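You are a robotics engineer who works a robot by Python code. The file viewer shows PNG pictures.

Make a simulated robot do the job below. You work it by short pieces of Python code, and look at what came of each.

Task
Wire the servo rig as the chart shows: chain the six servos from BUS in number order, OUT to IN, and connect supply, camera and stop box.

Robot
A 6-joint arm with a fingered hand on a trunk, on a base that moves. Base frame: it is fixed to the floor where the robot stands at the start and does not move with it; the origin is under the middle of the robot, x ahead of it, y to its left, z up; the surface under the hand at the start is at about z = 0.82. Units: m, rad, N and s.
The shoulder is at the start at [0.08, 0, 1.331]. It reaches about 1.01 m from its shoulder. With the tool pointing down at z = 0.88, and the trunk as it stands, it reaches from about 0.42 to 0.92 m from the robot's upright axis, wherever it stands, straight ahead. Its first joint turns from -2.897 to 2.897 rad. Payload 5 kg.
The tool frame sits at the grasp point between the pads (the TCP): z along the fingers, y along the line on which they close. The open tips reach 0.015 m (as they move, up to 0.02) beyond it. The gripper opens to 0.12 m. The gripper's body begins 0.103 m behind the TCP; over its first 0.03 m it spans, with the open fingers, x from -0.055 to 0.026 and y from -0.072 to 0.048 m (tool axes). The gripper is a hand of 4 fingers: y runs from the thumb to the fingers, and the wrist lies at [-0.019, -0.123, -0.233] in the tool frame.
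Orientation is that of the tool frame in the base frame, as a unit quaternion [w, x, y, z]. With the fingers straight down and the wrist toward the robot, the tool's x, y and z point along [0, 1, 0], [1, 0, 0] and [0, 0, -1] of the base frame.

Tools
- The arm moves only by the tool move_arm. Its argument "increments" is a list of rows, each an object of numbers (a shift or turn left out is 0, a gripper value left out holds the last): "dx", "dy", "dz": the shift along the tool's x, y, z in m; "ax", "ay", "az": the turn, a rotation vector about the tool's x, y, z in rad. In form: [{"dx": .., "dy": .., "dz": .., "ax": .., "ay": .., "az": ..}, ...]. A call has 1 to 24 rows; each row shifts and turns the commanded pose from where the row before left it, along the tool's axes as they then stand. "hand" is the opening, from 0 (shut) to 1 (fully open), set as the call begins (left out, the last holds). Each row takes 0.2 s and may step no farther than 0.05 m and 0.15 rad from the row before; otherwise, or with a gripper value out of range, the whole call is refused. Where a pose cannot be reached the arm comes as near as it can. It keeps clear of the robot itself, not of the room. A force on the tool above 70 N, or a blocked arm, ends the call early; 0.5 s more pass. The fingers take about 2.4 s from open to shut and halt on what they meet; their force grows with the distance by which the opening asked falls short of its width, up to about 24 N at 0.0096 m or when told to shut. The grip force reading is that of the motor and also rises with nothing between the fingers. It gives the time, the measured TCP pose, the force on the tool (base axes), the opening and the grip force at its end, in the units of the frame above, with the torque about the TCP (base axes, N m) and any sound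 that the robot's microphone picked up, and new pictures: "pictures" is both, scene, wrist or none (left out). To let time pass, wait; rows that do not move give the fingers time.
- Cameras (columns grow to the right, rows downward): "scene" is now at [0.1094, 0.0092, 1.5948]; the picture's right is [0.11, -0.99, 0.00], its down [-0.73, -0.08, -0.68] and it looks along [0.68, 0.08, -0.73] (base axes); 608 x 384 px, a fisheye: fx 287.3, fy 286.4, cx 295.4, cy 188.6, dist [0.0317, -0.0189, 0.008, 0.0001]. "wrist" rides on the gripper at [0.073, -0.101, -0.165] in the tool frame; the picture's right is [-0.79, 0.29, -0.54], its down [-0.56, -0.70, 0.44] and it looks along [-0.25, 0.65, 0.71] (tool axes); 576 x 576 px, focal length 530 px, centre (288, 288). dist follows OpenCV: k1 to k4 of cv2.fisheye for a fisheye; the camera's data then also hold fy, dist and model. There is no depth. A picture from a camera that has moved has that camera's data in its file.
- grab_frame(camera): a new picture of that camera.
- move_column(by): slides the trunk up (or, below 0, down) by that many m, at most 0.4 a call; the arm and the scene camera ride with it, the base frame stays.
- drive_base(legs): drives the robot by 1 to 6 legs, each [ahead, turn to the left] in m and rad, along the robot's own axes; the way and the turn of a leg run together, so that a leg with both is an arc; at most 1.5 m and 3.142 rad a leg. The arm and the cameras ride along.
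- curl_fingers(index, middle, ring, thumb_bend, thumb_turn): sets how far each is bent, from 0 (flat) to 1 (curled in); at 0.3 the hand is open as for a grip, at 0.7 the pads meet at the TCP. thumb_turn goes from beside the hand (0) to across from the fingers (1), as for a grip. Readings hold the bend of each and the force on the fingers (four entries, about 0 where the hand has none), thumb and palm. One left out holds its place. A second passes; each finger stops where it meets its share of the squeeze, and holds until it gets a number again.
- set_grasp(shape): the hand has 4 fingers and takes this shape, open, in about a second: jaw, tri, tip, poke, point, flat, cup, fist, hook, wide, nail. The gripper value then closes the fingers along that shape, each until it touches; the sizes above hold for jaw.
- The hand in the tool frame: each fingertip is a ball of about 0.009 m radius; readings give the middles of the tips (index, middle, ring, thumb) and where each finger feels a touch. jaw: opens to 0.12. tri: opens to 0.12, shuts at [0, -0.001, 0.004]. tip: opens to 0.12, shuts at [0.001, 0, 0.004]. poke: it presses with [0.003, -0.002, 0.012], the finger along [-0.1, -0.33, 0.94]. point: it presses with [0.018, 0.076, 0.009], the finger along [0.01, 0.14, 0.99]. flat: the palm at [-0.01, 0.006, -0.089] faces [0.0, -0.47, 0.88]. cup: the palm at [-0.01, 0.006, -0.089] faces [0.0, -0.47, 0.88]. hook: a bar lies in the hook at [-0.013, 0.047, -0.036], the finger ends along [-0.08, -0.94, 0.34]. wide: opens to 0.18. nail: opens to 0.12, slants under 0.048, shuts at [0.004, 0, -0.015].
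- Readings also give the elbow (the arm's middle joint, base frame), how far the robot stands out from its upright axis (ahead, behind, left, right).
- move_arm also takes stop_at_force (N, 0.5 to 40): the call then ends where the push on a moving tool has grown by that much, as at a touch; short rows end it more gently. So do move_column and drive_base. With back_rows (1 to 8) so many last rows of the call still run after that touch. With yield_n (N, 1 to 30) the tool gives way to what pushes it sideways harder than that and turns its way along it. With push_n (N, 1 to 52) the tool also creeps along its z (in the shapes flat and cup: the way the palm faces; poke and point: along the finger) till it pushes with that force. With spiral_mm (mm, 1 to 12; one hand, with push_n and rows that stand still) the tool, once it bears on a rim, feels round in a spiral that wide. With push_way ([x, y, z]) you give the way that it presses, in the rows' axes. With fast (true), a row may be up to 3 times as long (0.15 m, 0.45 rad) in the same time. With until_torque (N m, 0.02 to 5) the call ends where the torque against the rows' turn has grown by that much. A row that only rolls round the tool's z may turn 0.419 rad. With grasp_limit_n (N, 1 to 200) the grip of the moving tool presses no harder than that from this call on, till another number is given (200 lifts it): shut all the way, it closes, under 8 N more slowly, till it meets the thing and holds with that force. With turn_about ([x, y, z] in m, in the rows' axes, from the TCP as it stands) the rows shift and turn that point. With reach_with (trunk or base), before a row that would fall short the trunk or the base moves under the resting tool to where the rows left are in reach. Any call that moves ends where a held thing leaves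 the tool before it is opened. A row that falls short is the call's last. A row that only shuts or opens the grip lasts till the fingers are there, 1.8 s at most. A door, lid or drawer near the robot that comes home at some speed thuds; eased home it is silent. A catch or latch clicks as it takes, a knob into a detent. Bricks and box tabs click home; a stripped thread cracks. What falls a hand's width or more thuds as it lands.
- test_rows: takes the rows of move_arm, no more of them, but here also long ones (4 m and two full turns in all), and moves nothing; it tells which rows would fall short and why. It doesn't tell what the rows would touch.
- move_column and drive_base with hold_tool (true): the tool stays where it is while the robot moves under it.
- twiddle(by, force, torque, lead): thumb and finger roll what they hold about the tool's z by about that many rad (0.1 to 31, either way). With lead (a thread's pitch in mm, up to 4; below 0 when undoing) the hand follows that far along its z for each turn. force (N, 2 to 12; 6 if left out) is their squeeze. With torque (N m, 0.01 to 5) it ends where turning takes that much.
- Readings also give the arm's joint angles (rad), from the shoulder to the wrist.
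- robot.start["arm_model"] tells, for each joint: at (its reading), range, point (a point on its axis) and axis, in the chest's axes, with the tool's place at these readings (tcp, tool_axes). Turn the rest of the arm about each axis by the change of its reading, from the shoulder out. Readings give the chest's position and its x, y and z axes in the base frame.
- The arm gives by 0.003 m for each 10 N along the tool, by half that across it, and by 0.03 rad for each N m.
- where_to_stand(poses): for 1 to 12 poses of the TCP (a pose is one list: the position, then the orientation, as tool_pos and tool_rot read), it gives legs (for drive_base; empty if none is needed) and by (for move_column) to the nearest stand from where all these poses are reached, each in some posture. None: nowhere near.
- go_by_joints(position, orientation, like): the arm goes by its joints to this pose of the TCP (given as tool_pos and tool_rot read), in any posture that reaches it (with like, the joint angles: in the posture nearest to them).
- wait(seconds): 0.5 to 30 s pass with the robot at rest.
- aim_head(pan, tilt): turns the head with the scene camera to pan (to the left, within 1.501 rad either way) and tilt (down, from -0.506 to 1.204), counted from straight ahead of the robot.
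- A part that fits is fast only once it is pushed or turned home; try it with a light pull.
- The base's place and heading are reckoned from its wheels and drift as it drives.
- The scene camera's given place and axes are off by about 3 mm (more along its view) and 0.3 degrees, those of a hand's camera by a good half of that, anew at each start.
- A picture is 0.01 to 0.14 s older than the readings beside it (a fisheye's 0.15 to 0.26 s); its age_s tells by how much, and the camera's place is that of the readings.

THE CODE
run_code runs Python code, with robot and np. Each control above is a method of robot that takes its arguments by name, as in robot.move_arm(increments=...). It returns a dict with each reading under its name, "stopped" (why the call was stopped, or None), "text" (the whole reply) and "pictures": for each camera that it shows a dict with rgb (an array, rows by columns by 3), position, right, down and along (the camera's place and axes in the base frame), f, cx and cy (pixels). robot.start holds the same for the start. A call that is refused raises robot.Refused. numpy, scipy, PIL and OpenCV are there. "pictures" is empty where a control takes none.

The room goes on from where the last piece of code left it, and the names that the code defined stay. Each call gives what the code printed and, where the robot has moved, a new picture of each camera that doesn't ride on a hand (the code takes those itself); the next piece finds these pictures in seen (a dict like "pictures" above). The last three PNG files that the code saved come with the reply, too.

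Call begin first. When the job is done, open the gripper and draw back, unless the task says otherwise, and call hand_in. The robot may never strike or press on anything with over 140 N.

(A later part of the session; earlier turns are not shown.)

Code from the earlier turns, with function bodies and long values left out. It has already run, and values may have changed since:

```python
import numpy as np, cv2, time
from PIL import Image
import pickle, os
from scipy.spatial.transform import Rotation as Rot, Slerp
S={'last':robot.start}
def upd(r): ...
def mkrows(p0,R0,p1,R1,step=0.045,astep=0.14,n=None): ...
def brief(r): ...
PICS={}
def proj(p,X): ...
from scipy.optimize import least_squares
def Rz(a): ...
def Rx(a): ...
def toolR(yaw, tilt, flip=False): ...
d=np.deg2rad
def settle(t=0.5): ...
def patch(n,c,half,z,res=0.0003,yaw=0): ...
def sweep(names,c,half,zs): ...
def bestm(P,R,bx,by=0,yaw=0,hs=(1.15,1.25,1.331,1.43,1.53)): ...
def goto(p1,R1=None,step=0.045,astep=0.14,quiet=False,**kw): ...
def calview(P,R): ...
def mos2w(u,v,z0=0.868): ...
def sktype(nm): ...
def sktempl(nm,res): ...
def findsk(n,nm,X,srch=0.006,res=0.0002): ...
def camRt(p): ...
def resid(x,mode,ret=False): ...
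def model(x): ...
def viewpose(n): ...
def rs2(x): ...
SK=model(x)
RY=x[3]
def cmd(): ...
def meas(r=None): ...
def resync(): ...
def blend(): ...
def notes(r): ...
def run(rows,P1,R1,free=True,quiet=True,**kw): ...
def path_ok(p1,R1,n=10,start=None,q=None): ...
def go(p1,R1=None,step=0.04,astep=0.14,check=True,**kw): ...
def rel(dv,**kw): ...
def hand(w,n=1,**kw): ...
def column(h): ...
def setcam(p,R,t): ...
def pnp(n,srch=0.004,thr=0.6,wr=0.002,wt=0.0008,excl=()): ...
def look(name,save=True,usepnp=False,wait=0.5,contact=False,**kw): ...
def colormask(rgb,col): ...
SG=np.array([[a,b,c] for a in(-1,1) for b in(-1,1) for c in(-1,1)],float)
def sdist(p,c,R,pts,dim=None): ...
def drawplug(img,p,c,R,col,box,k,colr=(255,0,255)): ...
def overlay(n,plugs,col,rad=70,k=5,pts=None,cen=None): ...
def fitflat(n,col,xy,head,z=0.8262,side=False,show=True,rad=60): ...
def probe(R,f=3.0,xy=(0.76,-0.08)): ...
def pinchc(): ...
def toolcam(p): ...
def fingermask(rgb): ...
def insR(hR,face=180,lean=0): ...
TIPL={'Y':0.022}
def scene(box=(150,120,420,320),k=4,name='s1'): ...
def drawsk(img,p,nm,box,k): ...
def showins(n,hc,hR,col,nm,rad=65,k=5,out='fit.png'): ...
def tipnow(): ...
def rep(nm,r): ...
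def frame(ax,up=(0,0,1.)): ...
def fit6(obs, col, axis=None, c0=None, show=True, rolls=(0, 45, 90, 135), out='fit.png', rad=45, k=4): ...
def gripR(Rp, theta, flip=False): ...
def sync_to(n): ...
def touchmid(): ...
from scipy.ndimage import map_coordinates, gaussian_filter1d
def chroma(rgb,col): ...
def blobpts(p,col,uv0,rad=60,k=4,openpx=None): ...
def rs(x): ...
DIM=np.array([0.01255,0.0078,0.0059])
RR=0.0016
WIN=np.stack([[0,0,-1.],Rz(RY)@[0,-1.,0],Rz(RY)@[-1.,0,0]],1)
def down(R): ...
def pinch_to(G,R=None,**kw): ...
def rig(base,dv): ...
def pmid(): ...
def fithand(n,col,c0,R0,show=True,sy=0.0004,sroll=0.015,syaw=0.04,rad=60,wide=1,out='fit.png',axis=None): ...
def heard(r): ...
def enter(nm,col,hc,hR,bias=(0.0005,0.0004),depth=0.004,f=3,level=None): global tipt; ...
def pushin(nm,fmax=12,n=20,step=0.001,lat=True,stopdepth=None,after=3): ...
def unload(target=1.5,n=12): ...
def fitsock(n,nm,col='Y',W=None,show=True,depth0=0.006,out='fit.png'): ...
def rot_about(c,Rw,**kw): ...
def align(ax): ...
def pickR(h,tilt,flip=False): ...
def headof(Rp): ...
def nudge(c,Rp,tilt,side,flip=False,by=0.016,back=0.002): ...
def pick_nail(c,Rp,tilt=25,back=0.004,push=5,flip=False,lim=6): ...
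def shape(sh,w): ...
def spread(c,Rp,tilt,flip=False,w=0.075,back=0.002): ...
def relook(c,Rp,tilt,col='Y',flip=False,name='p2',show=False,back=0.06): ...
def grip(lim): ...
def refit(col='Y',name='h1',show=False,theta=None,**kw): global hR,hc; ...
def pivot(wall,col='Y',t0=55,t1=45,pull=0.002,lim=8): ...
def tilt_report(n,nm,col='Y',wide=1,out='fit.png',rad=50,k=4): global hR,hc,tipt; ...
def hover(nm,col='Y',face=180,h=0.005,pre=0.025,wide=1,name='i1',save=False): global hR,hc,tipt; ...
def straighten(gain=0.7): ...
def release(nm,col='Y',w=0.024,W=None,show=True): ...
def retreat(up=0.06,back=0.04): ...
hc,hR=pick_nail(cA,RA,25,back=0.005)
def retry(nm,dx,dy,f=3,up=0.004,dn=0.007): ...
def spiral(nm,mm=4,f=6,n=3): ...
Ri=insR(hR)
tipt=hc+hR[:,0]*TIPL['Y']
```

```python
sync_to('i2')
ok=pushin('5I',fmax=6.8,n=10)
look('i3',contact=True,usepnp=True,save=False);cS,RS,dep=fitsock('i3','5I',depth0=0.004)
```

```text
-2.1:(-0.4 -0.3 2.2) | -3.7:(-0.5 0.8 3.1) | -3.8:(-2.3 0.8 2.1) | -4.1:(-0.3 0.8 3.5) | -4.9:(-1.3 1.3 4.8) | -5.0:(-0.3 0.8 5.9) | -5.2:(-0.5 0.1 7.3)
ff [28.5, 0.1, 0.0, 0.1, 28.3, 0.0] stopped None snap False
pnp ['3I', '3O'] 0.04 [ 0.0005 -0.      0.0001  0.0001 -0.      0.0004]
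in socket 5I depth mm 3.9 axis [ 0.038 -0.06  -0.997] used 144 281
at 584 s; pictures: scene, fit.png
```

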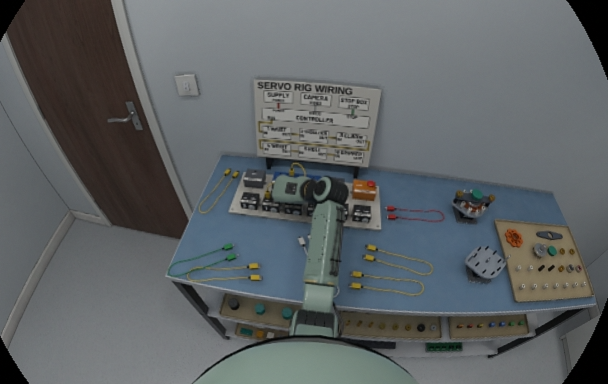

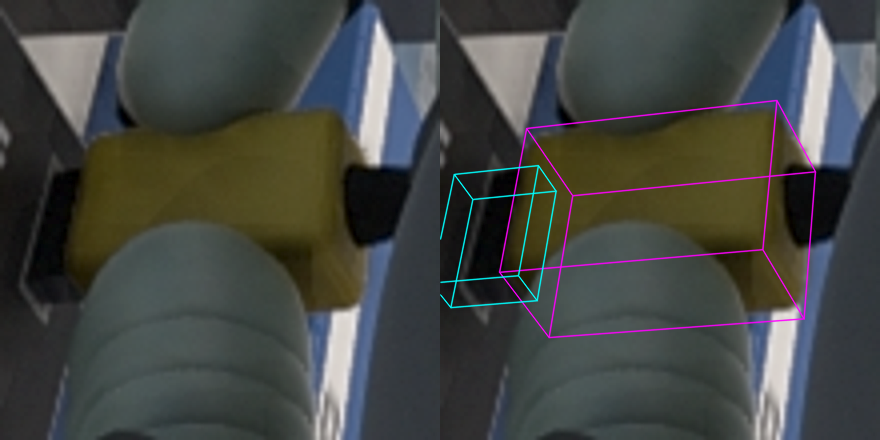

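```python
def park(nm,col='Y',want=0.0052):
    for k in range(5):
        look('i3',contact=True,usepnp=True,save=False);c,R,dep=fitsock('i3',nm,col,depth0=0.005,show=False)
        if dep>want: break
        if pushin(nm,fmax=11,n=max(1,min(3,int((want-dep)/0.0008)+1)),after=0): break
    return dep
rel(Rz(RY)@[0.0005,-0.0008,0],free=False)
park('5I')
cS,RS,dep=release('5I')
```

```text
t 584.6 pos [0.908, 0.0988, 0.8731] F [-1.8, 1.8, 7.0] M [-0.01, 0.08, -0.01] w 0.0046 ff [28.9, 0.1, 0.0, 0.0, 27.9, 0.0] stopped None
pnp ['3I', '3O'] 0.09 [ 0.0005 -0.      0.0003 -0.     -0.      0.0004]
in socket 5I depth mm 4.2 axis [ 0.034 -0.044 -0.998] used 141 278
-5.5:(-1.5 1.8 7.2) | -5.4:(-1.9 1.6 8.8)
ff [29.1, 0.0, 0.0, 0.0, 27.7, 0.0] stopped None snap False
pnp ['3I', '3O'] 0.06 [ 0.0001 -0.      0.0001 -0.     -0.0002 -0.0003]
in socket 5I depth mm 4.3 axis [ 0.03  -0.048 -0.998] used 143 277
-7.6:(-0.4 0.8 7.8) | -9.1:(0.2 2.2 7.8)heard: snap
ff [28.5, 0.0, 0.0, 0.1, 27.1, 0.1] stopped None snap True
pnp ['3I', '3O'] 0.06 [ 0.0006 -0.      0.0004 -0.0002  0.0002  0.0004]
in socket 5I depth mm 7.8 axis [-0.045 -0.117 -0.992] used 190 281
at 594 s; pictures: scene, fit.png
```

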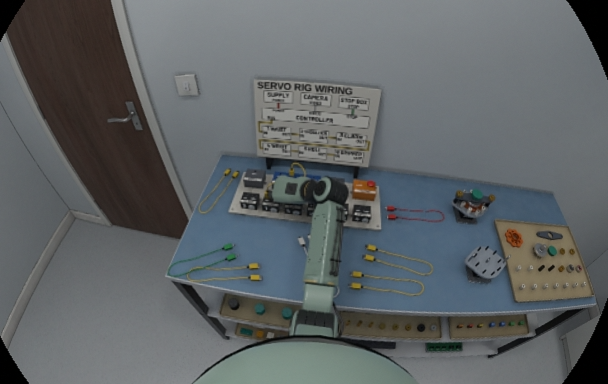

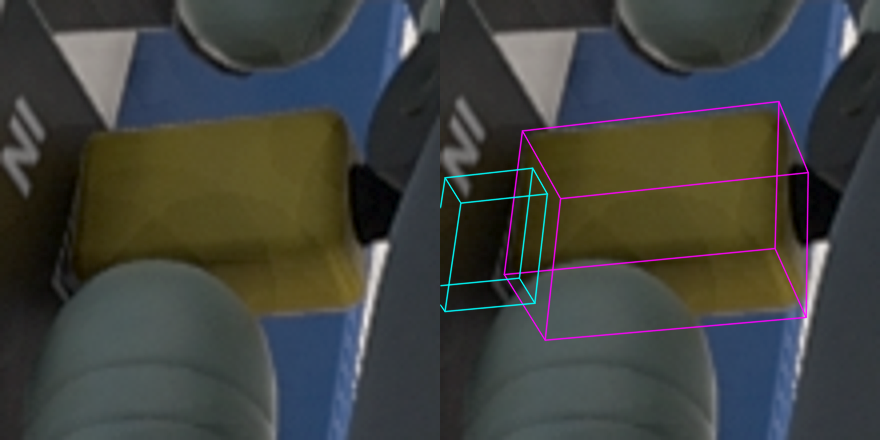

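```python
retreat(up=0.09)
shape('tip',0.026)
def leanR(t): return toolR(RY+d(-90),d(t),True)
PCT2=np.array([0.0015,-0.001,0.004])
go(rig(SK['5I'],[-0.03,0.07,0.12]),leanR(35),step=0.025,astep=0.1)
go(rig(SK['5I'],[-0.01,0.05,0.07]),leanR(35),step=0.02)
look('g1',usepnp=True);sync_to('g1');cS,RS,dep=fitsock('g1','5I',depth0=0.008,show=False);scene(box=(180,130,400,270),k=5)
```

```text
pnp ['3O', '1O', '6I', 'SP', 'CP'] 0.14 [ 0.0002 -0.001   0.0004 -0.0003  0.      0.0003]
in socket 5I depth mm 8.5 axis [-0.065 -0.042 -0.997] used 181 216
at 607 s; pictures: scene, g1.png, s1.png
```

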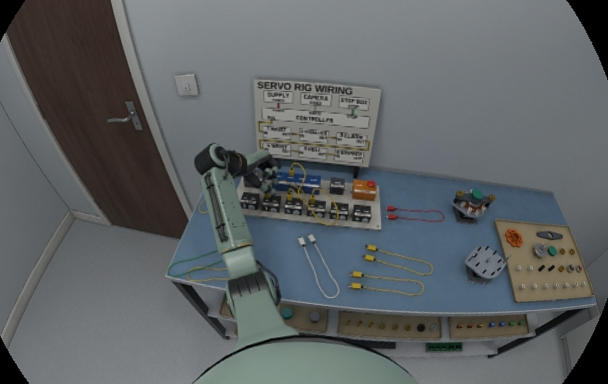

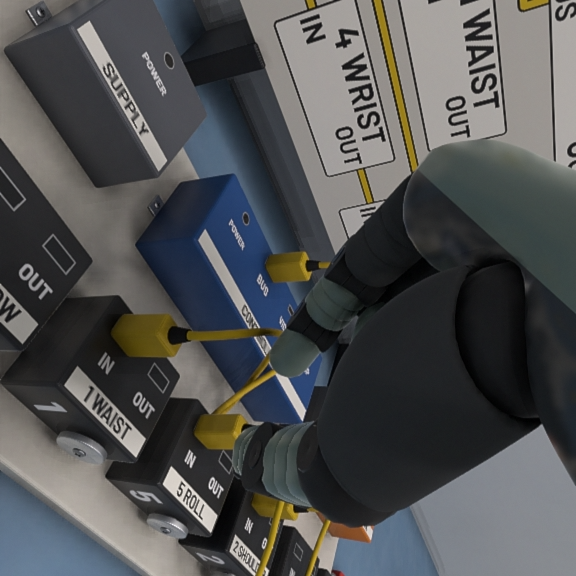

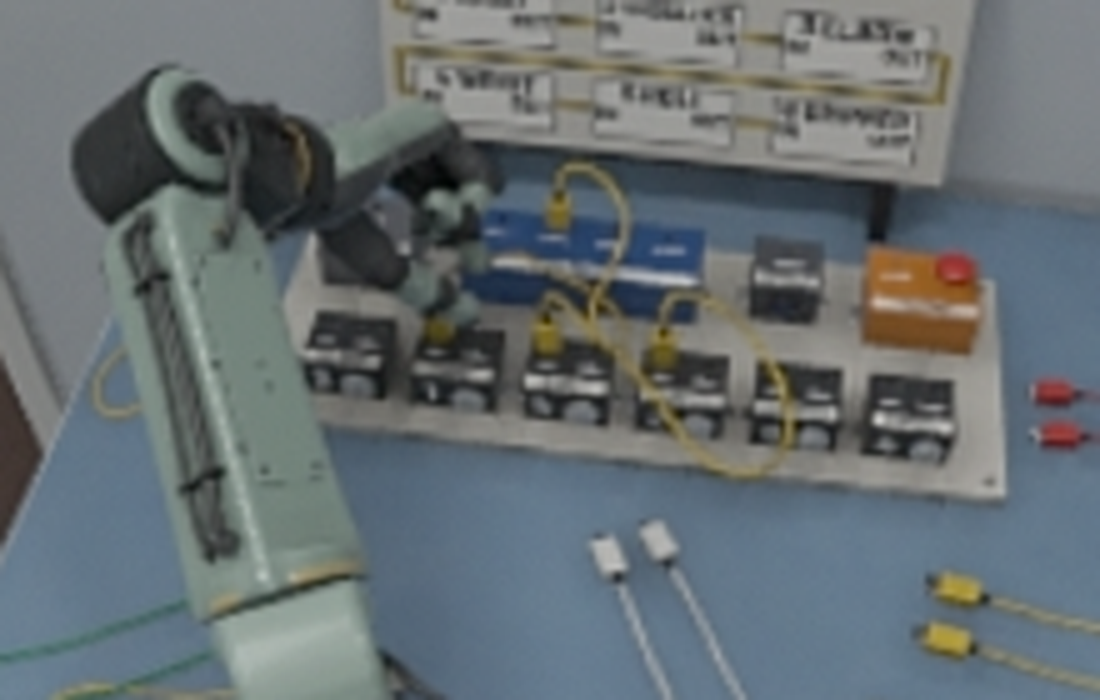

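```python
PAXT=np.array([0.03,1,0.06]);PAXT/=np.linalg.norm(PAXT)
def regrip(nm,cS,RS,t=35,back=0.005,w=0.020):
    global hc,hR,tipt
    R=leanR(t)@align(PAXT);G=cS-back*RS[:,0];hand(w,4)
    go(G-0.04*R[:,2]-R@PCT2,R,step=0.015)
    r=go(G-R@PCT2,R,step=0.004,stop_at_force=4,free=True)
    if r['stopped']: print(r.get('touch'),meas()[0]+R@PCT2-G);return False
    look('g2',usepnp=True,save=False);sync_to('g2');c,Rp,dep=fitsock('g2',nm,depth0=0.007,out='z1.png')
    G=(c+cS)/2-back*RS[:,0];go(G-R@PCT2,R)
    r=hand(0,6);brief(r);print(r['fingertips'],r.get('touch'))
    P,R=cmd();hc=R.T@((c+cS)/2-P);hR=R.T@WIN;tipt=hc+hR[:,0]*TIPL['Y'];S['pax']=PAXT.copy();S['pc']=pmid()
    return True
def pullout(nm,n=22,fmax=20):
    log=[]
    for k in range(n):
        p0,R0=cmd();dv=np.array([0,0,0.0015])
        if k>0:
            F=np.array(r['mean force'][:2]);dv[:2]=np.clip(np.sign(F)*np.maximum(np.abs(F)-0.7,0)*0.0003,-0.0005,0.0005)
        r=upd(robot.move_arm(increments=mkrows(p0,R0,p0+dv,R0)+[{}]*3));S['cmd']=(p0+dv,R0)
        z=(tipnow()-SK[nm])[2];F=r['mean force'];log.append('%.1f:(%.1f %.1f %.1f)%s'%(z*1e3,*F,' '.join(heard(r))))
        if r['stopped'] or F[2]<-fmax or r['finger forces'][0]<1 or z>0.003: break
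    print(' | '.join(log));print('ff',r['finger forces'],r['stopped'])
if regrip('5I',cS,RS):
    pullout('5I')
    refit(wide=2,show=True)
```

```text
pnp ['3O', '1O', 'CP'] 0.08 [-0.0016  0.0001 -0.0005  0.0001 -0.0006 -0.0001]
in socket 5I depth mm 8.3 axis [-0.067 -0.068 -0.995] used 175 283
t 614.0 pos [0.9042, 0.0984, 0.8881] F [-1.4, -0.6, 0.5] M [0.0, 0.0, -0.04] w 0.0048 ff [23.0, 0.1, 0.0, 0.0, 24.2, 0.0] stopped None
[[0.0016, 0.011, 0.0045], [-0.0118, -0.0024, -0.0678], [-0.0327, -0.0061, -0.0754], [-0.0002, -0.0133, 0.004]] [[0.0024, 0.0044, 0.0035], None, None, [-0.0006, -0.0072, 0.0039]]
-8.5:(-0.9 0.1 -3.2) | -6.2:(-1.7 0.3 -6.1) | -5.7:(-1.6 0.7 -6.7) | -5.1:(-0.1 1.0 -7.3) | -1.3:(0.2 0.3 -0.8)heard: pop | 0.6:(-0.0 -0.2 -0.3) | 2.0:(0.1 0.2 0.1) | 2.7:(-0.2 0.2 0.3) | 4.2:(0.1 0.3 0.0)
ff [24.3, 0.0, 0.0, 0.0, 24.3, 0.0] None
pnp ['1O', '5I', 'CP'] 0.14 [ 0.0011 -0.0001 -0.0011 -0.0007 -0.0003 -0.    ]
hand fit used 131 / 302 theta 53.7 roll,yaw -0.003 0.007 pinch in plug [-7.   2.  -0.1]
at 623 s; pictures: scene, z1.png, fit.png
```

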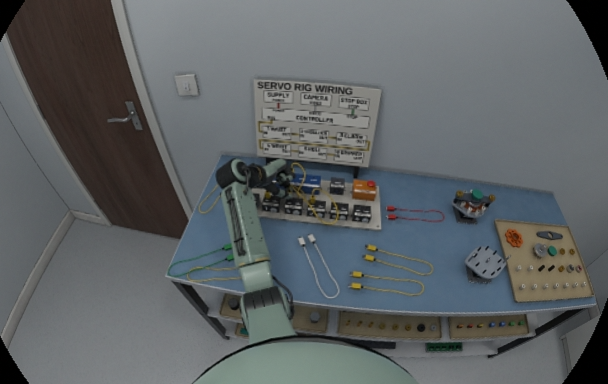

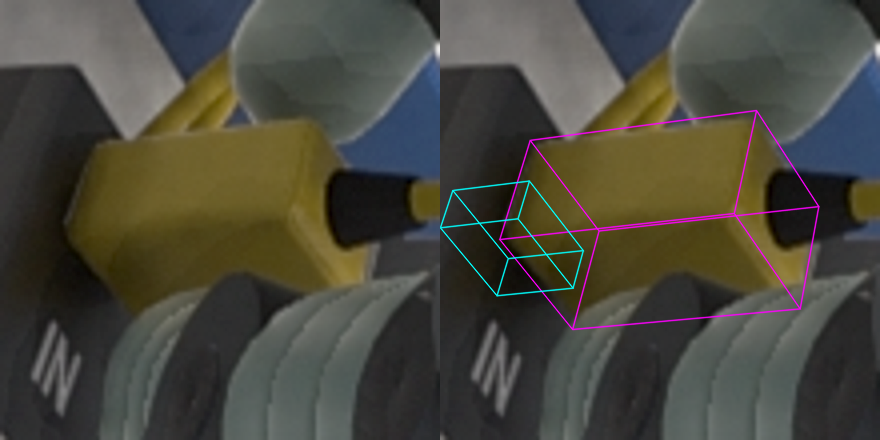

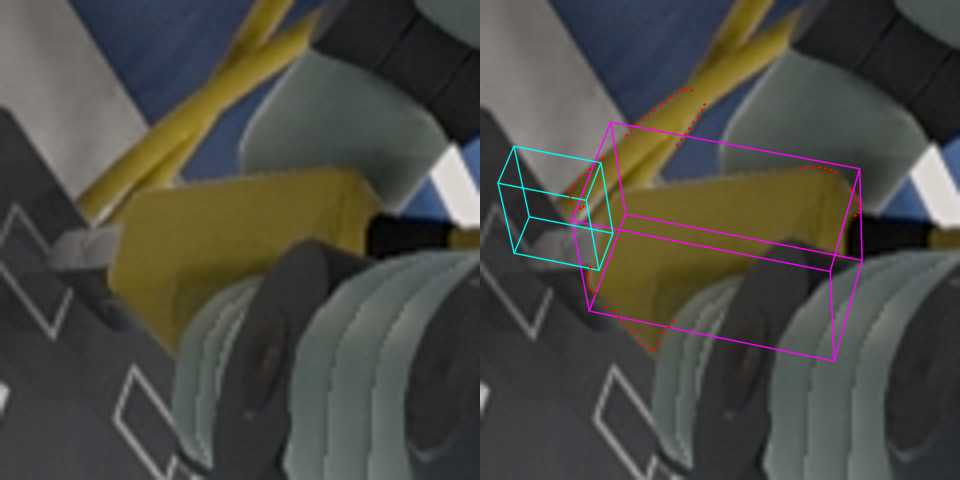

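```python
def silpts(p,c,R,ds=1.2):
    X=c+(SG*(DIM-RR))@R.T;uv=proj(p,X);rad=RR*p['f']/((c-p['position'])@p['along'])
    an=np.linspace(0,2*np.pi,17)[:-1];Q=(uv[:,None]+rad*np.stack([np.cos(an),np.sin(an)],1)[None]).reshape(-1,2)
    H=Q[cv2.convexHull(Q.astype(np.float32),returnPoints=False).ravel()];H=np.vstack([H,H[:1]])
    s_=np.r_[0,np.cumsum(np.linalg.norm(np.diff(H,axis=0),axis=1))];t=np.arange(0,s_[-1],ds)
    P=np.stack([np.interp(t,s_,H[:,0]),np.interp(t,s_,H[:,1])],1);T=np.roll(P,-1,0)-np.roll(P,1,0);T/=np.linalg.norm(T,axis=1)[:,None]
    N=np.stack([T[:,1],-T[:,0]],1)
    if ((P-P.mean(0))*N).sum()<0: N=-N
    return P,N
def edgepts(p,col,c,R,rng):
    key='_C'+col
    if key not in p: p[key]=(cv2.GaussianBlur(chroma(p['rgb'],col),(0,0),0.6),colormask(p['rgb'],col))
    C,M=p[key];P,N=silpts(p,c,R);ss=np.arange(-rng-3,rng+3.01,0.25);Q=P[:,None]+ss[None,:,None]*N[:,None]
    V=map_coordinates(C,[Q[...,1]-0.5,Q[...,0]-0.5],order=1,mode='nearest');Mv=map_coordinates(M,[Q[...,1]-0.5,Q[...,0]-0.5],order=1,mode='nearest')
    Gy,Gx=np.gradient(C);out=[]
    G=V[:,:-8]-V[:,8:];sg=ss[4:-4]
    for i in range(len(P)):
        best=None
        for j in range(8,len(sg)-8):
            if G[i,j]>6 and G[i,j]>=G[i,j-1] and G[i,j]>G[i,j+1] and Mv[i,j+4-10]>0 and Mv[i,min(j+4+10,len(ss)-1)]<0:
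                if best is None or abs(sg[j])<abs(sg[best]): best=j
        if best is None: continue
        j=best;dj=0.5*(G[i,j-1]-G[i,j+1])/(G[i,j-1]-2*G[i,j]+G[i,j+1]-1e-9);q=P[i]+N[i]*(sg[j]+0.25*dj)
        g=np.array([map_coordinates(Gx,[[q[1]-0.5],[q[0]-0.5]],order=1)[0],map_coordinates(Gy,[[q[1]-0.5],[q[0]-0.5]],order=1)[0]])
        if -(g@N[i])/(np.linalg.norm(g)+1e-9)>(0.93 if rng>2.5 else 0.95): out.append(q)
    return np.array(out).reshape(-1,2)
def modelfit(p,col,ps,x,prior,xs,rngs=(7,4,2.5,1.5,1.5)):
    for rng in rngs:
        pts=edgepts(p,col,*ps(x),rng);fs=max(0.3,rng/5)
        def rs(x):
            e=sdist(p,*ps(x),pts)/fs
            return np.r_[0.5*np.sign(e)*np.sqrt(np.log1p(e**2)),prior(x)]
        s_=least_squares(rs,x,x_scale=xs);x=s_.x
    e=sdist(p,*ps(x),pts)
    return x,pts,s_.cost-0.5*0.25*2.5*len(pts),int((np.abs(e)<0.5).sum())
def fithand(n,col,c0,R0,show=True,sy=0.0004,sroll=0.02,syaw=0.04,wide=1,out='fit.png',starts=(0,-0.15,0.15),soff=0.0012):
    q=toolcam(PICS[n]);PICS['_h']=q
    r=q['r'];t=r.get('touch');ft=np.array(r['fingertips']);mid=(ft[0]+ft[3])/2
    if t and t[0] and t[3] and abs(t[0][1]-t[3][1])<0.019: mid=0.35*mid+0.65*(np.array(t[0])+np.array(t[3]))/2
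    ax=S['pax']/np.linalg.norm(S['pax']);oth=3-wide;off0=R0.T@(mid-c0)
    if S.get('off') is not None: off0[oth]=S['off']
    off0[wide]=0
    def ps(x):
        R=R0@Rot.from_rotvec(x[3:]).as_matrix();return mid-R@(off0+x[:3]),R
    sg=np.array([0.002,0,0]);sg[wide]=sy;sg[oth]=soff
    def prior(x):
        R=ps(x)[1];return np.r_[x[:3]/sg,x[3:]/0.4,ax@R[:,oth]/sroll,ax@R[:,0]/syaw]
    res=[]
    for s0 in starts:
        x=np.zeros(6);x[3+wide]=s0;res.append(modelfit(q,col,ps,x,prior,[1e-3]*3+[0.03]*3))
    x,pts,cost,ninl=min(res,key=lambda t:t[2]);cc,Rr=ps(x)
    print('hand fit inl',ninl,'/',len(pts),'theta',round(np.rad2deg(np.arctan2(Rr[0,0],Rr[2,0])),1),[round(np.rad2deg(np.arctan2(*ps(t[0])[1][[0,2],0])),1) for t in res],'roll,yaw',round(ax@Rr[:,oth],3),round(ax@Rr[:,0],3),'pinch in plug',np.round((off0+x[:3])*1e3,1))
    if show: Image.fromarray(overlay('_h',[(cc,Rr)],col,pts=np.repeat(pts,2,0),rad=55,k=4)).save(out)
    return cc,Rr
def fitsock(n,nm,col='Y',W=None,show=True,depth0=0.006,out='fit.png'):
    p=PICS[n];W=WIN if W is None else W;cr,cd=p['right'],p['down']
    def ps(x):
        R=Rot.from_rotvec([x[1],x[2],0]).as_matrix()@W;return SK[nm]+R[:,0]*(x[0]-TIPL[col])+x[3]*cr+x[4]*cd,R
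    x,pts,cost,ninl=modelfit(p,col,ps,np.r_[depth0,0,0,0,0],lambda x:np.r_[x[1:3]/0.05,x[3:]/0.0002,(x[0]-depth0)/0.004],[1e-3,.03,.03,1e-3,1e-3])
    c,R=ps(x);print('in socket',nm,'depth mm',round(x[0]*1e3,1),'axis',np.round(R[:,0],3),'inl',ninl,len(pts))
    if show: Image.fromarray(overlay(n,[(c,R)],col,rad=50,k=4,pts=np.repeat(pts,2,0))).save(out)
    return c,R,x[0]
S['off']=0.0
R=leanR(35)@align(PAXT);hR=R.T@WIN;hc=pmid()+hR[:,0]*0.005
hc,hR=fithand('h1','Y',hc,hR,wide=2)
```

```text
hand fit inl 67 / 76 theta 30.1 [np.float64(30.1), np.float64(30.1), np.float64(30.1)] roll,yaw 0.01 -0.026 pinch in plug [-5.4  0.6 -0.1]
at 623 s; pictures: fit.png
```

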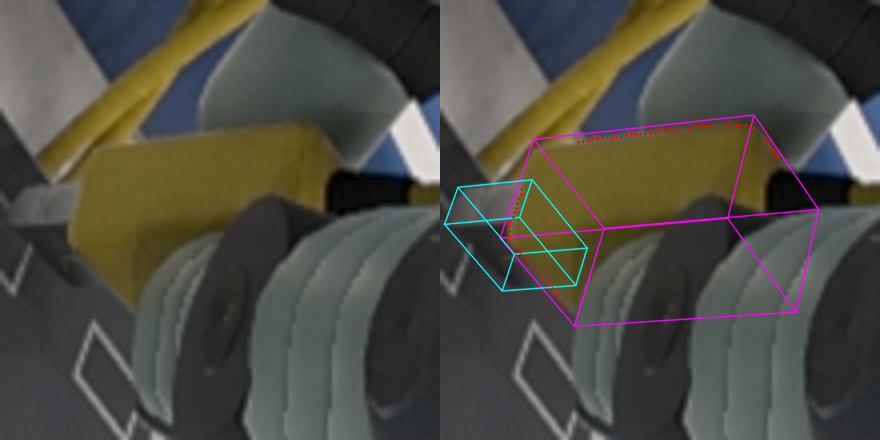

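```python
rel([0,0,0.01])
hover('1O',wide=2,pre=0.015,save=True)
```

```text
pnp ['3O', '1O', 'SP', 'CP'] 0.15 [-0.0026 -0.0002  0.0027  0.0001 -0.0004  0.0001]
hand fit inl 75 / 92 theta 29.9 [np.float64(29.9), np.float64(29.9), np.float64(29.9)] roll,yaw 0.01 -0.04 pinch in plug [-5.2  0.2 -0.1]
tip-socket (rig frame, mm) [ 0.17 -0.64  5.54] axis [-0.015 -0.008 -1.   ] wide [ 0.005 -1.     0.009]
at 626 s; pictures: scene, i1.png, z1.png
```

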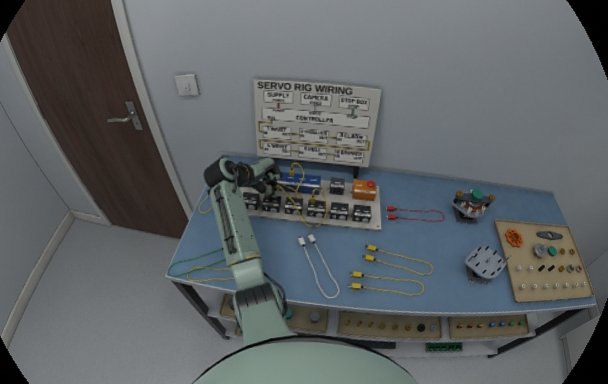

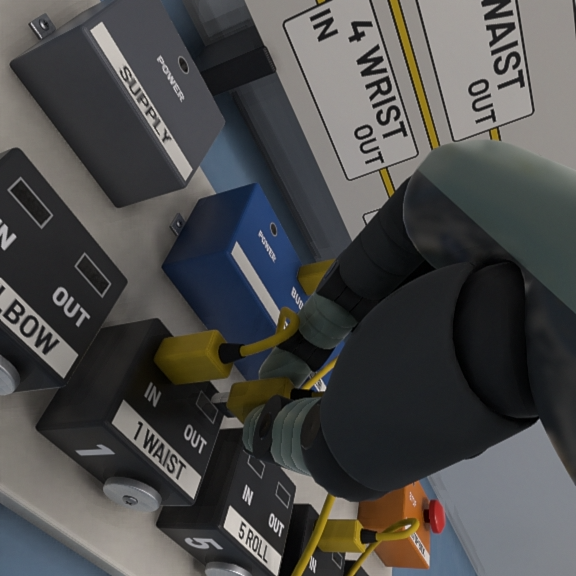

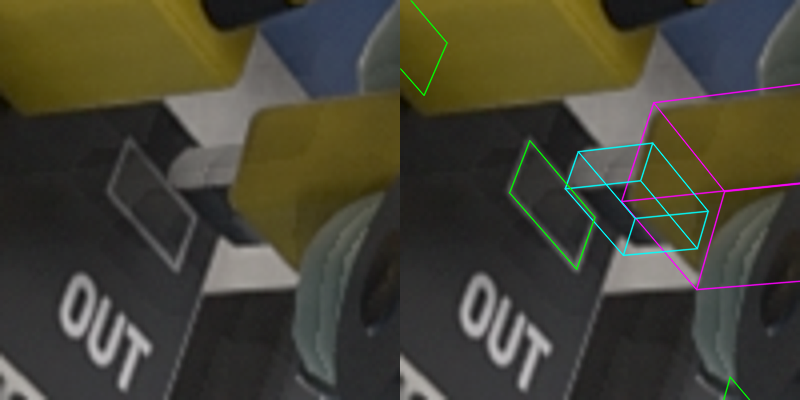

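```python
r=enter('1O','Y',hc,hR,bias=(0.0,0.0))
e=tilt_report('i2','1O',wide=2,out='z1.png')
if e[2]<-0.0013:
    sync_to('i2');straighten();ok=pushin('1O',fmax=13,after=5)
    if ok: cS,RS,dep=release('1O',w=0.021)
```

```text
t 629.8 pos [0.9057, 0.1436, 0.8949] F [-0.2, -0.4, 0.3] M [-0.01, -0.01, 0.01] w 0.0043 ff [24.5, 0.0, 0.0, 0.0, 24.4, 0.0] stopped stopped in row 16: the force on the tool changed by as much as was asked; the commanded pose now lies on the row's line, as far along as the tool got
tip [-0.1  0.7 -1.9] F [-0.2, -0.4, 0.3] None ff [24.5, 0.0, 0.0, 0.0, 24.4, 0.0] w 0.0043 stop True
pnp ['3I', '3O', 'SP', 'CP'] 0.09 [-0.0002  0.0005  0.0005  0.0003 -0.0009 -0.0002]
hand fit inl 71 / 90 theta 28.1 [np.float64(28.1), np.float64(28.1), np.float64(28.1)] roll,yaw 0.006 -0.043 pinch in plug [-4.9  0.6 -0. ]
tip-socket (rig frame, mm) [-0.22 -0.81 -1.49] axis [-0.019 -0.039 -0.999] wide [ 0.    -0.999  0.04 ]
-1.7:(0.9 0.3 2.6) | -1.9:(1.6 0.8 4.0) | -2.0:(0.9 1.7 5.9) | -2.5:(0.2 0.6 7.4) | -2.7:(0.9 1.3 9.0) | -2.9:(0.2 1.3 10.9) | -2.9:(-0.4 1.3 11.2) | -2.8:(-0.7 1.4 12.3) | -3.0:(-0.5 0.8 14.2)
ff [24.7, 0.0, 0.0, 0.0, 26.1, 0.0] stopped None snap False
at 639 s; pictures: scene, z1.png
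```

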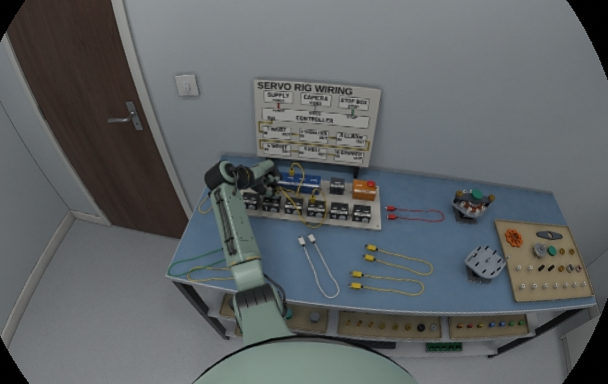

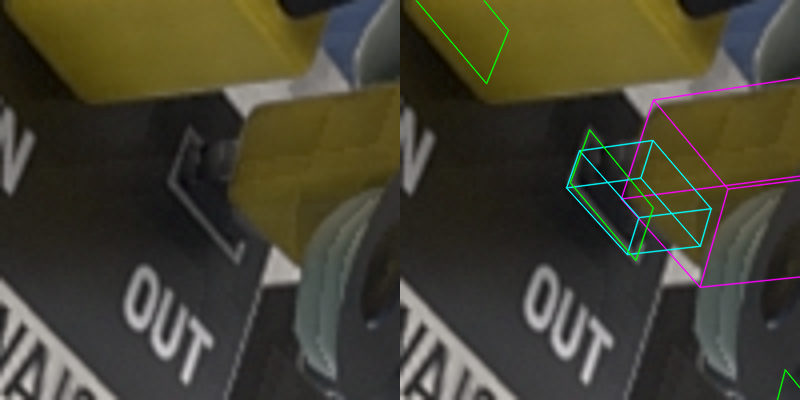

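```python
print(S['last'].get('touch'))
e=tilt_report('i2','1O',wide=2,out='z1.png',k=5)
unload();rel([0,0,0.005],step=0.002,free=False)
hover('1O',wide=2,pre=0.006,h=0.003,name='i3');os.rename('z1.png','z2.png');e=showins('i2',hc,hR,'Y','1O',rad=50,k=5,out='z1.png')
```

```text
[[0.0012, 0.0066, 0.0035], None, None, [-0.0002, -0.0066, 0.0045]]
pnp ['3I', '3O', 'SP', 'CP'] 0.08 [-0.001  -0.0002  0.0012 -0.0003 -0.     -0.0001]
hand fit inl 68 / 78 theta 23.1 [np.float64(25.1), np.float64(23.1), np.float64(23.3)] roll,yaw 0.011 -0.011 pinch in plug [-5.6  0.3  0.1]
tip-socket (rig frame, mm) [ 2.09 -3.66 -3.21] axis [ 0.015 -0.129 -0.992] wide [-0.001 -0.992  0.128]
t 640.6 pos [0.9063, 0.1426, 0.8934] F [1.0, 1.1, 9.6] M [-0.02, -0.06, -0.06] w 0.0043 ff [25.2, 0.0, 0.0, 0.0, 25.0, 0.1] stopped None
t 641.4 pos [0.9065, 0.1429, 0.8936] F [-0.3, 0.1, 6.8] M [0.02, -0.03, -0.08] w 0.0043 ff [24.9, 0.1, 0.0, 0.0, 24.7, 0.1] stopped None
pnp ['3O', 'SP', 'CP'] 0.05 [-0.0001  0.0001 -0.0016  0.0003 -0.001  -0.0004]
hand fit inl 69 / 84 theta 25.3 [np.float64(25.3), np.float64(25.9), np.float64(25.3)] roll,yaw 0.014 -0.018 pinch in plug [-5.8  0.6  0.1]
tip-socket (rig frame, mm) [0.01 0.49 1.81] axis [-0.004  0.04  -0.999] wide [ 0.    -0.999 -0.04 ]
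tip-socket (rig frame, mm) [ 1.58 -2.26 -3.85] axis [ 0.011 -0.09  -0.996] wide [ 0.003 -0.996  0.089]
at 646 s; pictures: scene, z2.png, z1.png
```

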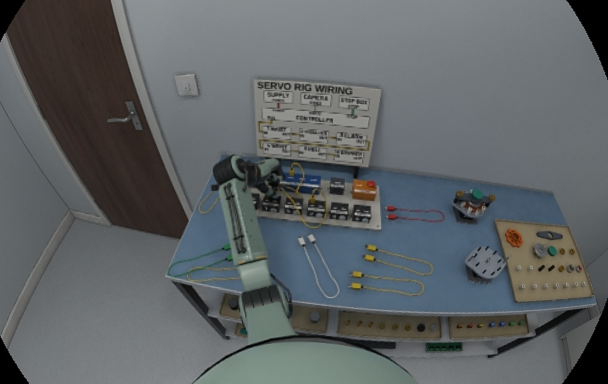

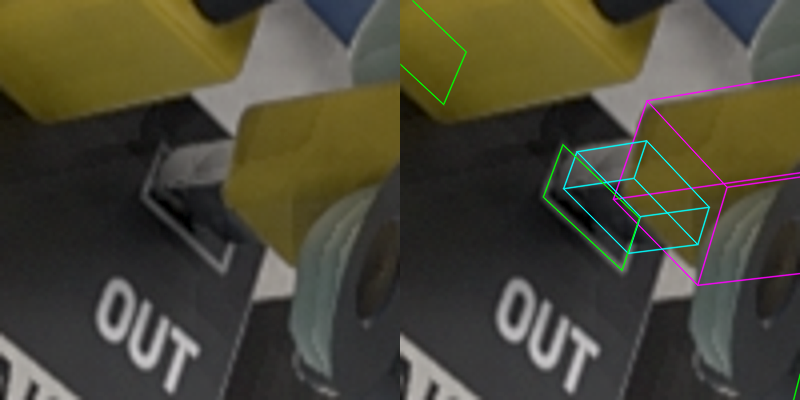

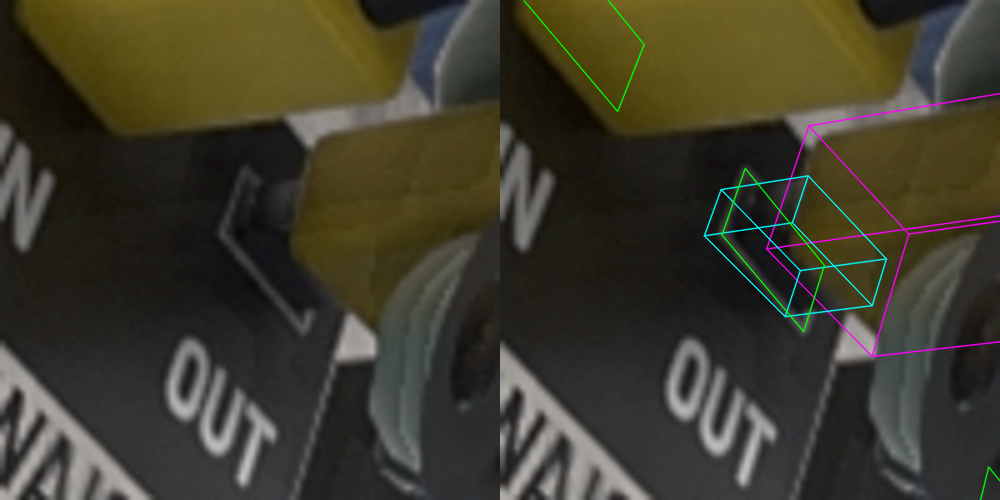

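```python
tipt=hc+hR[:,0]*TIPL['Y']
r=rel([0,0,-0.008],step=0.0005,stop_at_force=3);rep('1O',r)
e=tilt_report('i2','1O',wide=2,out='z1.png',k=5)
```

```text
t 648.9 pos [0.9039, 0.1423, 0.8958] F [0.7, -0.9, 1.1] M [0.01, 0.0, -0.06] w 0.0043 ff [24.6, 0.0, 0.1, 0.0, 24.3, 0.0] stopped stopped in row 12: the force on the tool changed by as much as was asked; the commanded pose now lies on the row's line, as far along as the tool got
tip [-1.3  0.7 -1.3] F [0.7, -0.9, 1.1] None ff [24.6, 0.0, 0.1, 0.0, 24.3, 0.0] w 0.0043 stop True
pnp ['3O', 'SP', 'CP'] 0.03 [ 0.      0.0003  0.0011  0.0004  0.0005 -0.0001]
hand fit inl 70 / 78 theta 24.1 [np.float64(24.1), np.float64(24.1), np.float64(24.1)] roll,yaw 0.011 -0.004 pinch in plug [-5.8  0.8  0.1]
tip-socket (rig frame, mm) [-0.2   1.04 -1.15] axis [ 0.01   0.019 -1.   ] wide [-0.003 -1.    -0.019]
at 649 s; pictures: scene, z1.png
```

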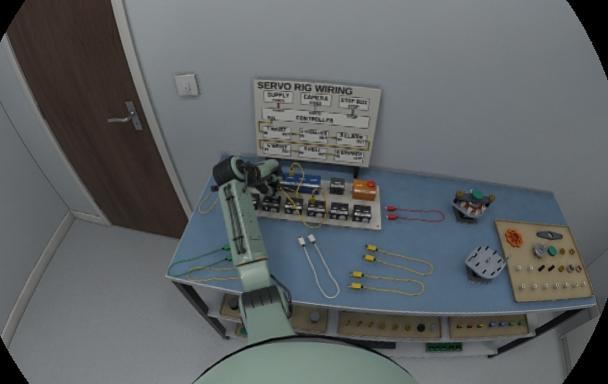

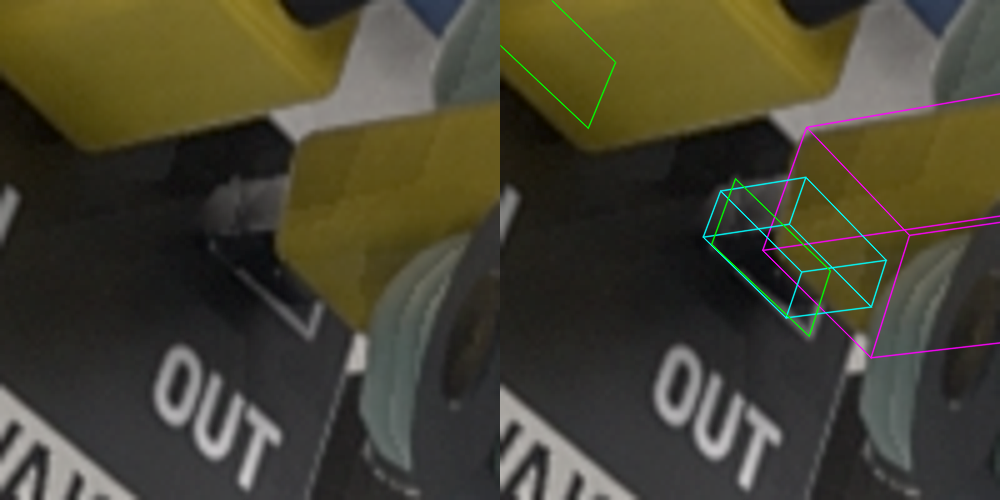

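```python
sync_to('i2');r=retry('1O',0.0001,-0.0011,up=0.002,dn=0.006)
e=tilt_report('i2','1O',wide=2,out='z1.png',k=5)
```

```text
t 653.0 pos [0.9059, 0.1425, 0.8965] F [0.3, -0.1, 0.7] M [0.02, 0.0, -0.02] w 0.0043 ff [24.5, 0.1, 0.0, 0.0, 24.4, 0.1] stopped stopped in row 9: the force on the tool changed by as much as was asked; the commanded pose now lies on the row's line, as far along as the tool got
tip [ 0.8  0.5 -0.6] F [0.3, -0.1, 0.7] None ff [24.5, 0.1, 0.0, 0.0, 24.4, 0.1] w 0.0043 stop True
pnp ['3O', 'SP', 'CP'] 0.03 [-0.0003 -0.0001 -0.0011 -0.0006 -0.0009 -0.0001]
hand fit inl 68 / 76 theta 22.9 [np.float64(22.8), np.float64(22.9), np.float64(22.9)] roll,yaw 0.009 0.004 pinch in plug [-6.2  0.4  0.1]
tip-socket (rig frame, mm) [ 0.59 -0.59 -1.65] axis [ 0.015 -0.003 -1.   ] wide [-0.005 -1.     0.002]
at 653 s; pictures: scene, z1.png
```

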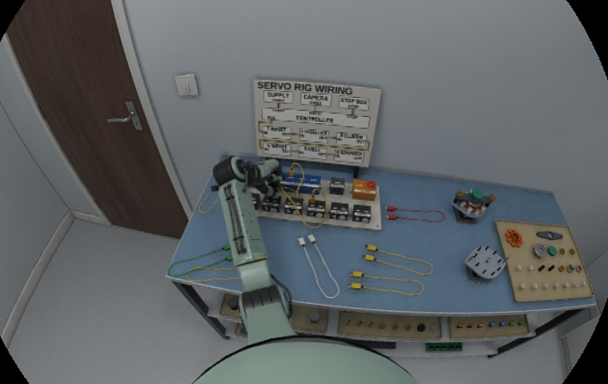

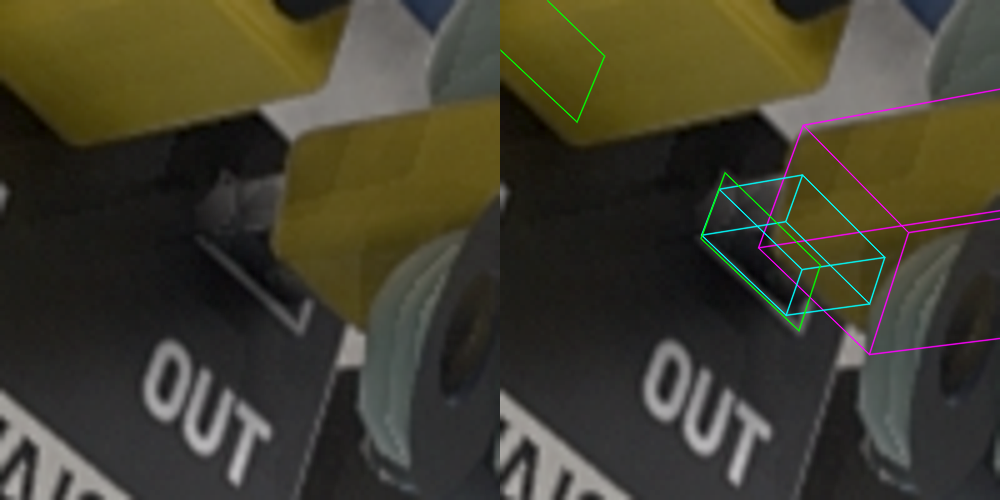

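```python
sync_to('i2');pushin('1O',fmax=6,n=8,lat=False)
r=settle(2);print(r['mean force'],r['moment'])
e=tilt_report('i2','1O',wide=2,out='z1.png',k=6,rad=40)
```

```text
-2.2:(0.2 -1.4 2.7) | -2.4:(1.0 -1.3 3.6) | -2.7:(0.3 -1.4 5.2) | -2.5:(0.5 -1.4 7.3)
ff [24.7, 0.0, 0.0, 0.0, 24.7, 0.0] stopped None snap False
[0.27, -1.46, 6.68] [0.0, -0.04, -0.05]
pnp ['3O', 'SP', 'CP'] 0.04 [-0.0009  0.0005 -0.0004 -0.0003 -0.0007 -0.0004]
hand fit inl 66 / 76 theta 22.2 [np.float64(22.2), np.float64(22.2), np.float64(22.3)] roll,yaw 0.012 0.001 pinch in plug [-5.9 -0.4 -0. ]
tip-socket (rig frame, mm) [ 0.99 -1.18 -1.98] axis [ 0.016 -0.015 -1.   ] wide [-0.003 -1.     0.014]
at 660 s; pictures: scene, z1.png
```

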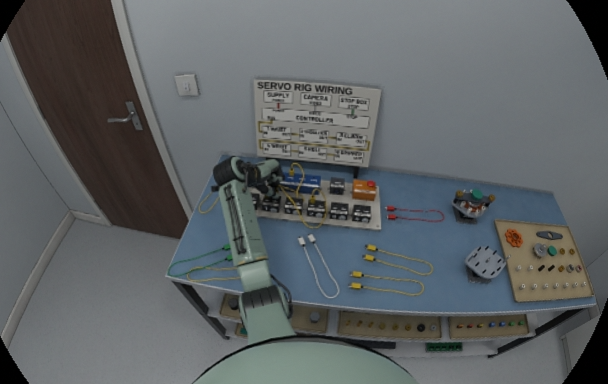

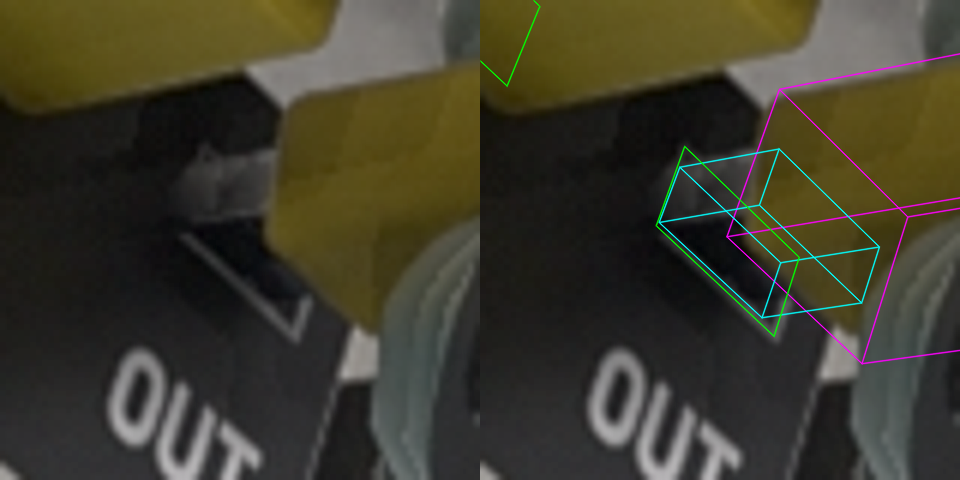

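```python
def step(nm,dv,n=4):
    p0,R0=cmd();dv=Rz(RY)@np.array(dv,float)
    r=upd(robot.move_arm(increments=mkrows(p0,R0,p0+dv,R0)+[{}]*n));S['cmd']=(p0+dv,R0)
    print(np.round((tipnow()-SK[nm])*1e3,1),r['mean force'],heard(r));return r
for k in range(5):
    r=step('1O',[0,-0.0006,0])
    if r['mean force'][2]<4.5: break
e=tilt_report('i2','1O',wide=2,out='z1.png',k=6,rad=40)
```

```text
[ 0.4 -0.6 -2.1] [0.37, -1.42, 6.77] []
[ 0.6 -2.2 -2.2] [1.06, -0.84, 6.87] []
[ 1.8 -2.1 -2.5] [1.69, -0.05, 5.48] []
[ 2.2 -2.4 -2.6] [0.72, 0.16, 5.26] []
[ 1.1 -2.8 -2.9] [0.99, 0.4, 5.1] []
pnp ['3O', 'SP', 'CP'] 0.05 [-0.0005  0.0006  0.0002 -0.0004 -0.0011  0.    ]
hand fit inl 70 / 78 theta 26.9 [np.float64(26.9), np.float64(26.9), np.float64(26.9)] roll,yaw 0.01 -0.014 pinch in plug [-6.  -0.2 -0. ]
tip-socket (rig frame, mm) [ 0.87 -1.06 -2.49] axis [ 0.006  0.071 -0.997] wide [-0.003 -0.997 -0.071]
at 666 s; pictures: scene, z1.png
```

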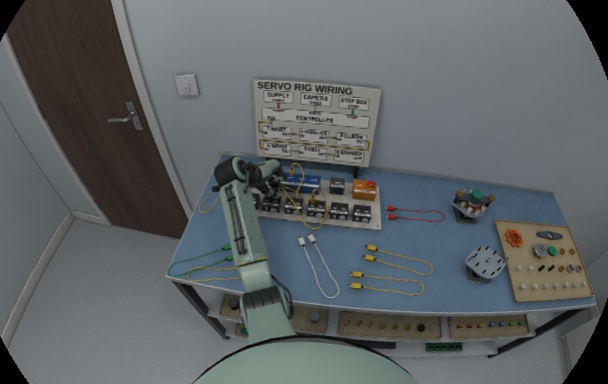

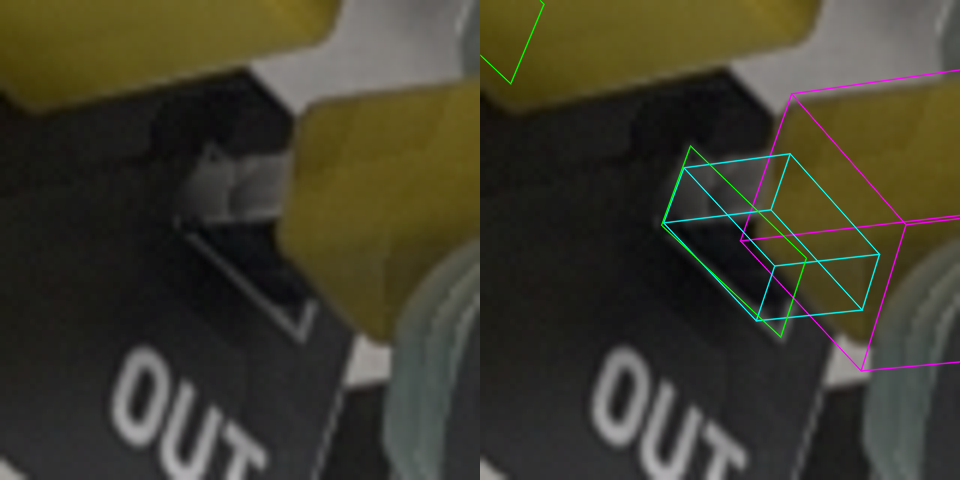

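```python
sync_to('i2');P,R=meas();S['cmd']=(P-[0,0,0.003],cmd()[1])
step('1O',[0.0004,0.0015,0])
ok=pushin('1O',fmax=11,after=5,n=14)
e=tilt_report('i2','1O',wide=2,out='z1.png',k=6,rad=40)
```

```text
[ 1.5 -0.3 -2.9] [0.54, -0.15, 5.36] []
-2.9:(0.7 -0.0 5.9) | -2.4:(0.8 -0.6 6.4) | -2.7:(0.8 -0.8 8.2) | -3.2:(0.8 -1.4 9.8) | -3.2:(0.8 -1.4 10.3) | -3.3:(1.1 -1.6 11.8)
ff [24.9, 0.1, 0.0, 0.1, 25.0, 0.1] stopped None snap False
pnp ['3O', 'SP', 'CP'] 0.05 [-0.001   0.0005 -0.     -0.0006 -0.0004 -0.0004]
hand fit inl 60 / 73 theta 25.0 [np.float64(25.0), np.float64(25.1), np.float64(24.3)] roll,yaw 0.002 -0.028 pinch in plug [-5.  -0.1  0. ]
tip-socket (rig frame, mm) [ 1.58 -2.01 -2.73] axis [-0.005  0.04  -0.999] wide [-0.011 -0.999 -0.04 ]
at 673 s; pictures: scene, z1.png
```

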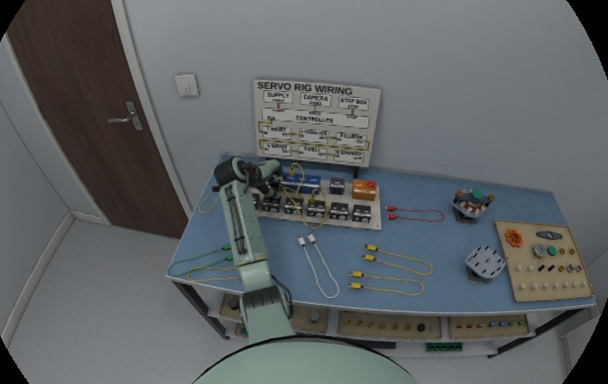

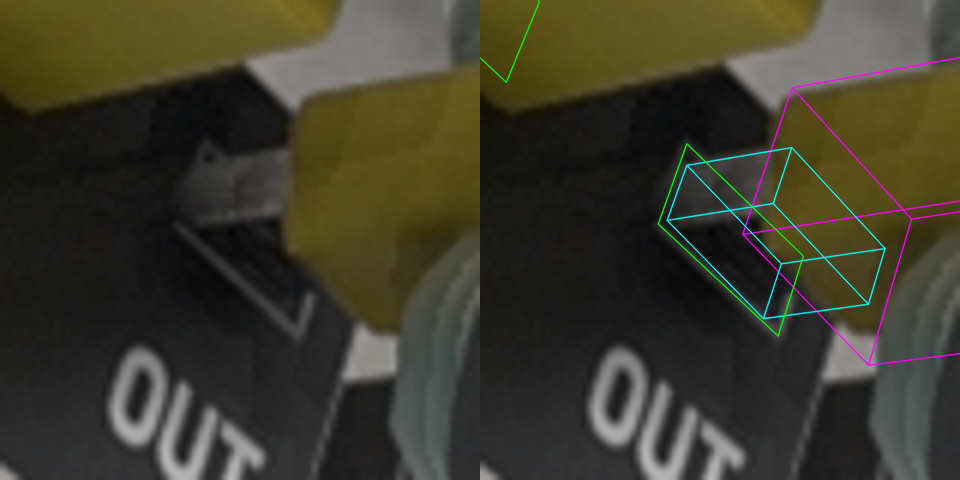

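```python
def onplane(n,nm,zt=-0.0003):
    p=PICS[n];P,R=p['tool'];tip=P+R@(hc+hR[:,0]*TIPL['Y']);o=p['position'];v=(tip-o)/np.linalg.norm(tip-o)
    t=(SK[nm][2]+zt-tip[2])/v[2];return Rz(RY).T@(tip+t*v-SK[nm]),t,Rz(RY).T@v
print(onplane('i2','1O'))
unload(2.0)
e=tilt_report('i3','1O',wide=2,out='z1.png',k=6,rad=40);print(onplane('i3','1O'));print(S['last']['fingertips'],S['last']['touch'])
p=PICS['i3'];im,ok=patch('i3',SK['1O'],0.016,SK['1O'][2],0.00005,RY)
im=(255*(im/255.)**0.6).astype(np.uint8);c0=im.shape[0]//2
cv2.rectangle(im,(c0-120,c0-45),(c0+120,c0+45),(0,255,255),1);Image.fromarray(im).save('z2.png')
```

```text
(array([-0.0003,  0.0003, -0.0003]), np.float64(-0.003806072007316928), array([ 0.4886, -0.5959, -0.6373]))
t 673.5 pos [0.9071, 0.1401, 0.8942] F [1.3, -1.2, 8.0] M [0.09, 0.0, 0.01] w 0.0043 ff [25.1, 0.0, 0.0, 0.1, 25.2, 0.0] stopped None
t 674.3 pos [0.9072, 0.1411, 0.8942] F [0.4, 0.4, 4.3] M [0.07, -0.02, -0.03] w 0.0038 ff [25.0, 0.0, 0.0, 0.0, 25.0, 0.0] stopped None
pnp ['3O', 'SP', 'CP'] 0.08 [-0.0014  0.0007  0.0015  0.0004 -0.0013  0.0002]
hand fit inl 56 / 70 theta 21.5 [np.float64(21.5), np.float64(21.5), np.float64(21.3)] roll,yaw 0.012 0.001 pinch in plug [-7.  -0.  -0.1]
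tip-socket (rig frame, mm) [ 1.61 -3.56 -2.83] axis [ 0.012 -0.025 -1.   ] wide [-0.002 -1.     0.025]
(array([-0.0003, -0.0012, -0.0003]), np.float64(-0.003957479169570276), array([ 0.4829, -0.5977, -0.64  ]))
[[0.0016, 0.011, 0.0045], [-0.0113, -0.0039, -0.0685], [-0.0334, -0.0053, -0.0783], [-0.0034, -0.012, 0.0027]] [[0.0008, 0.0059, 0.0036], None, None, [-0.0015, -0.0053, 0.0041]]
at 676 s; pictures: scene, z1.png, z2.png
```

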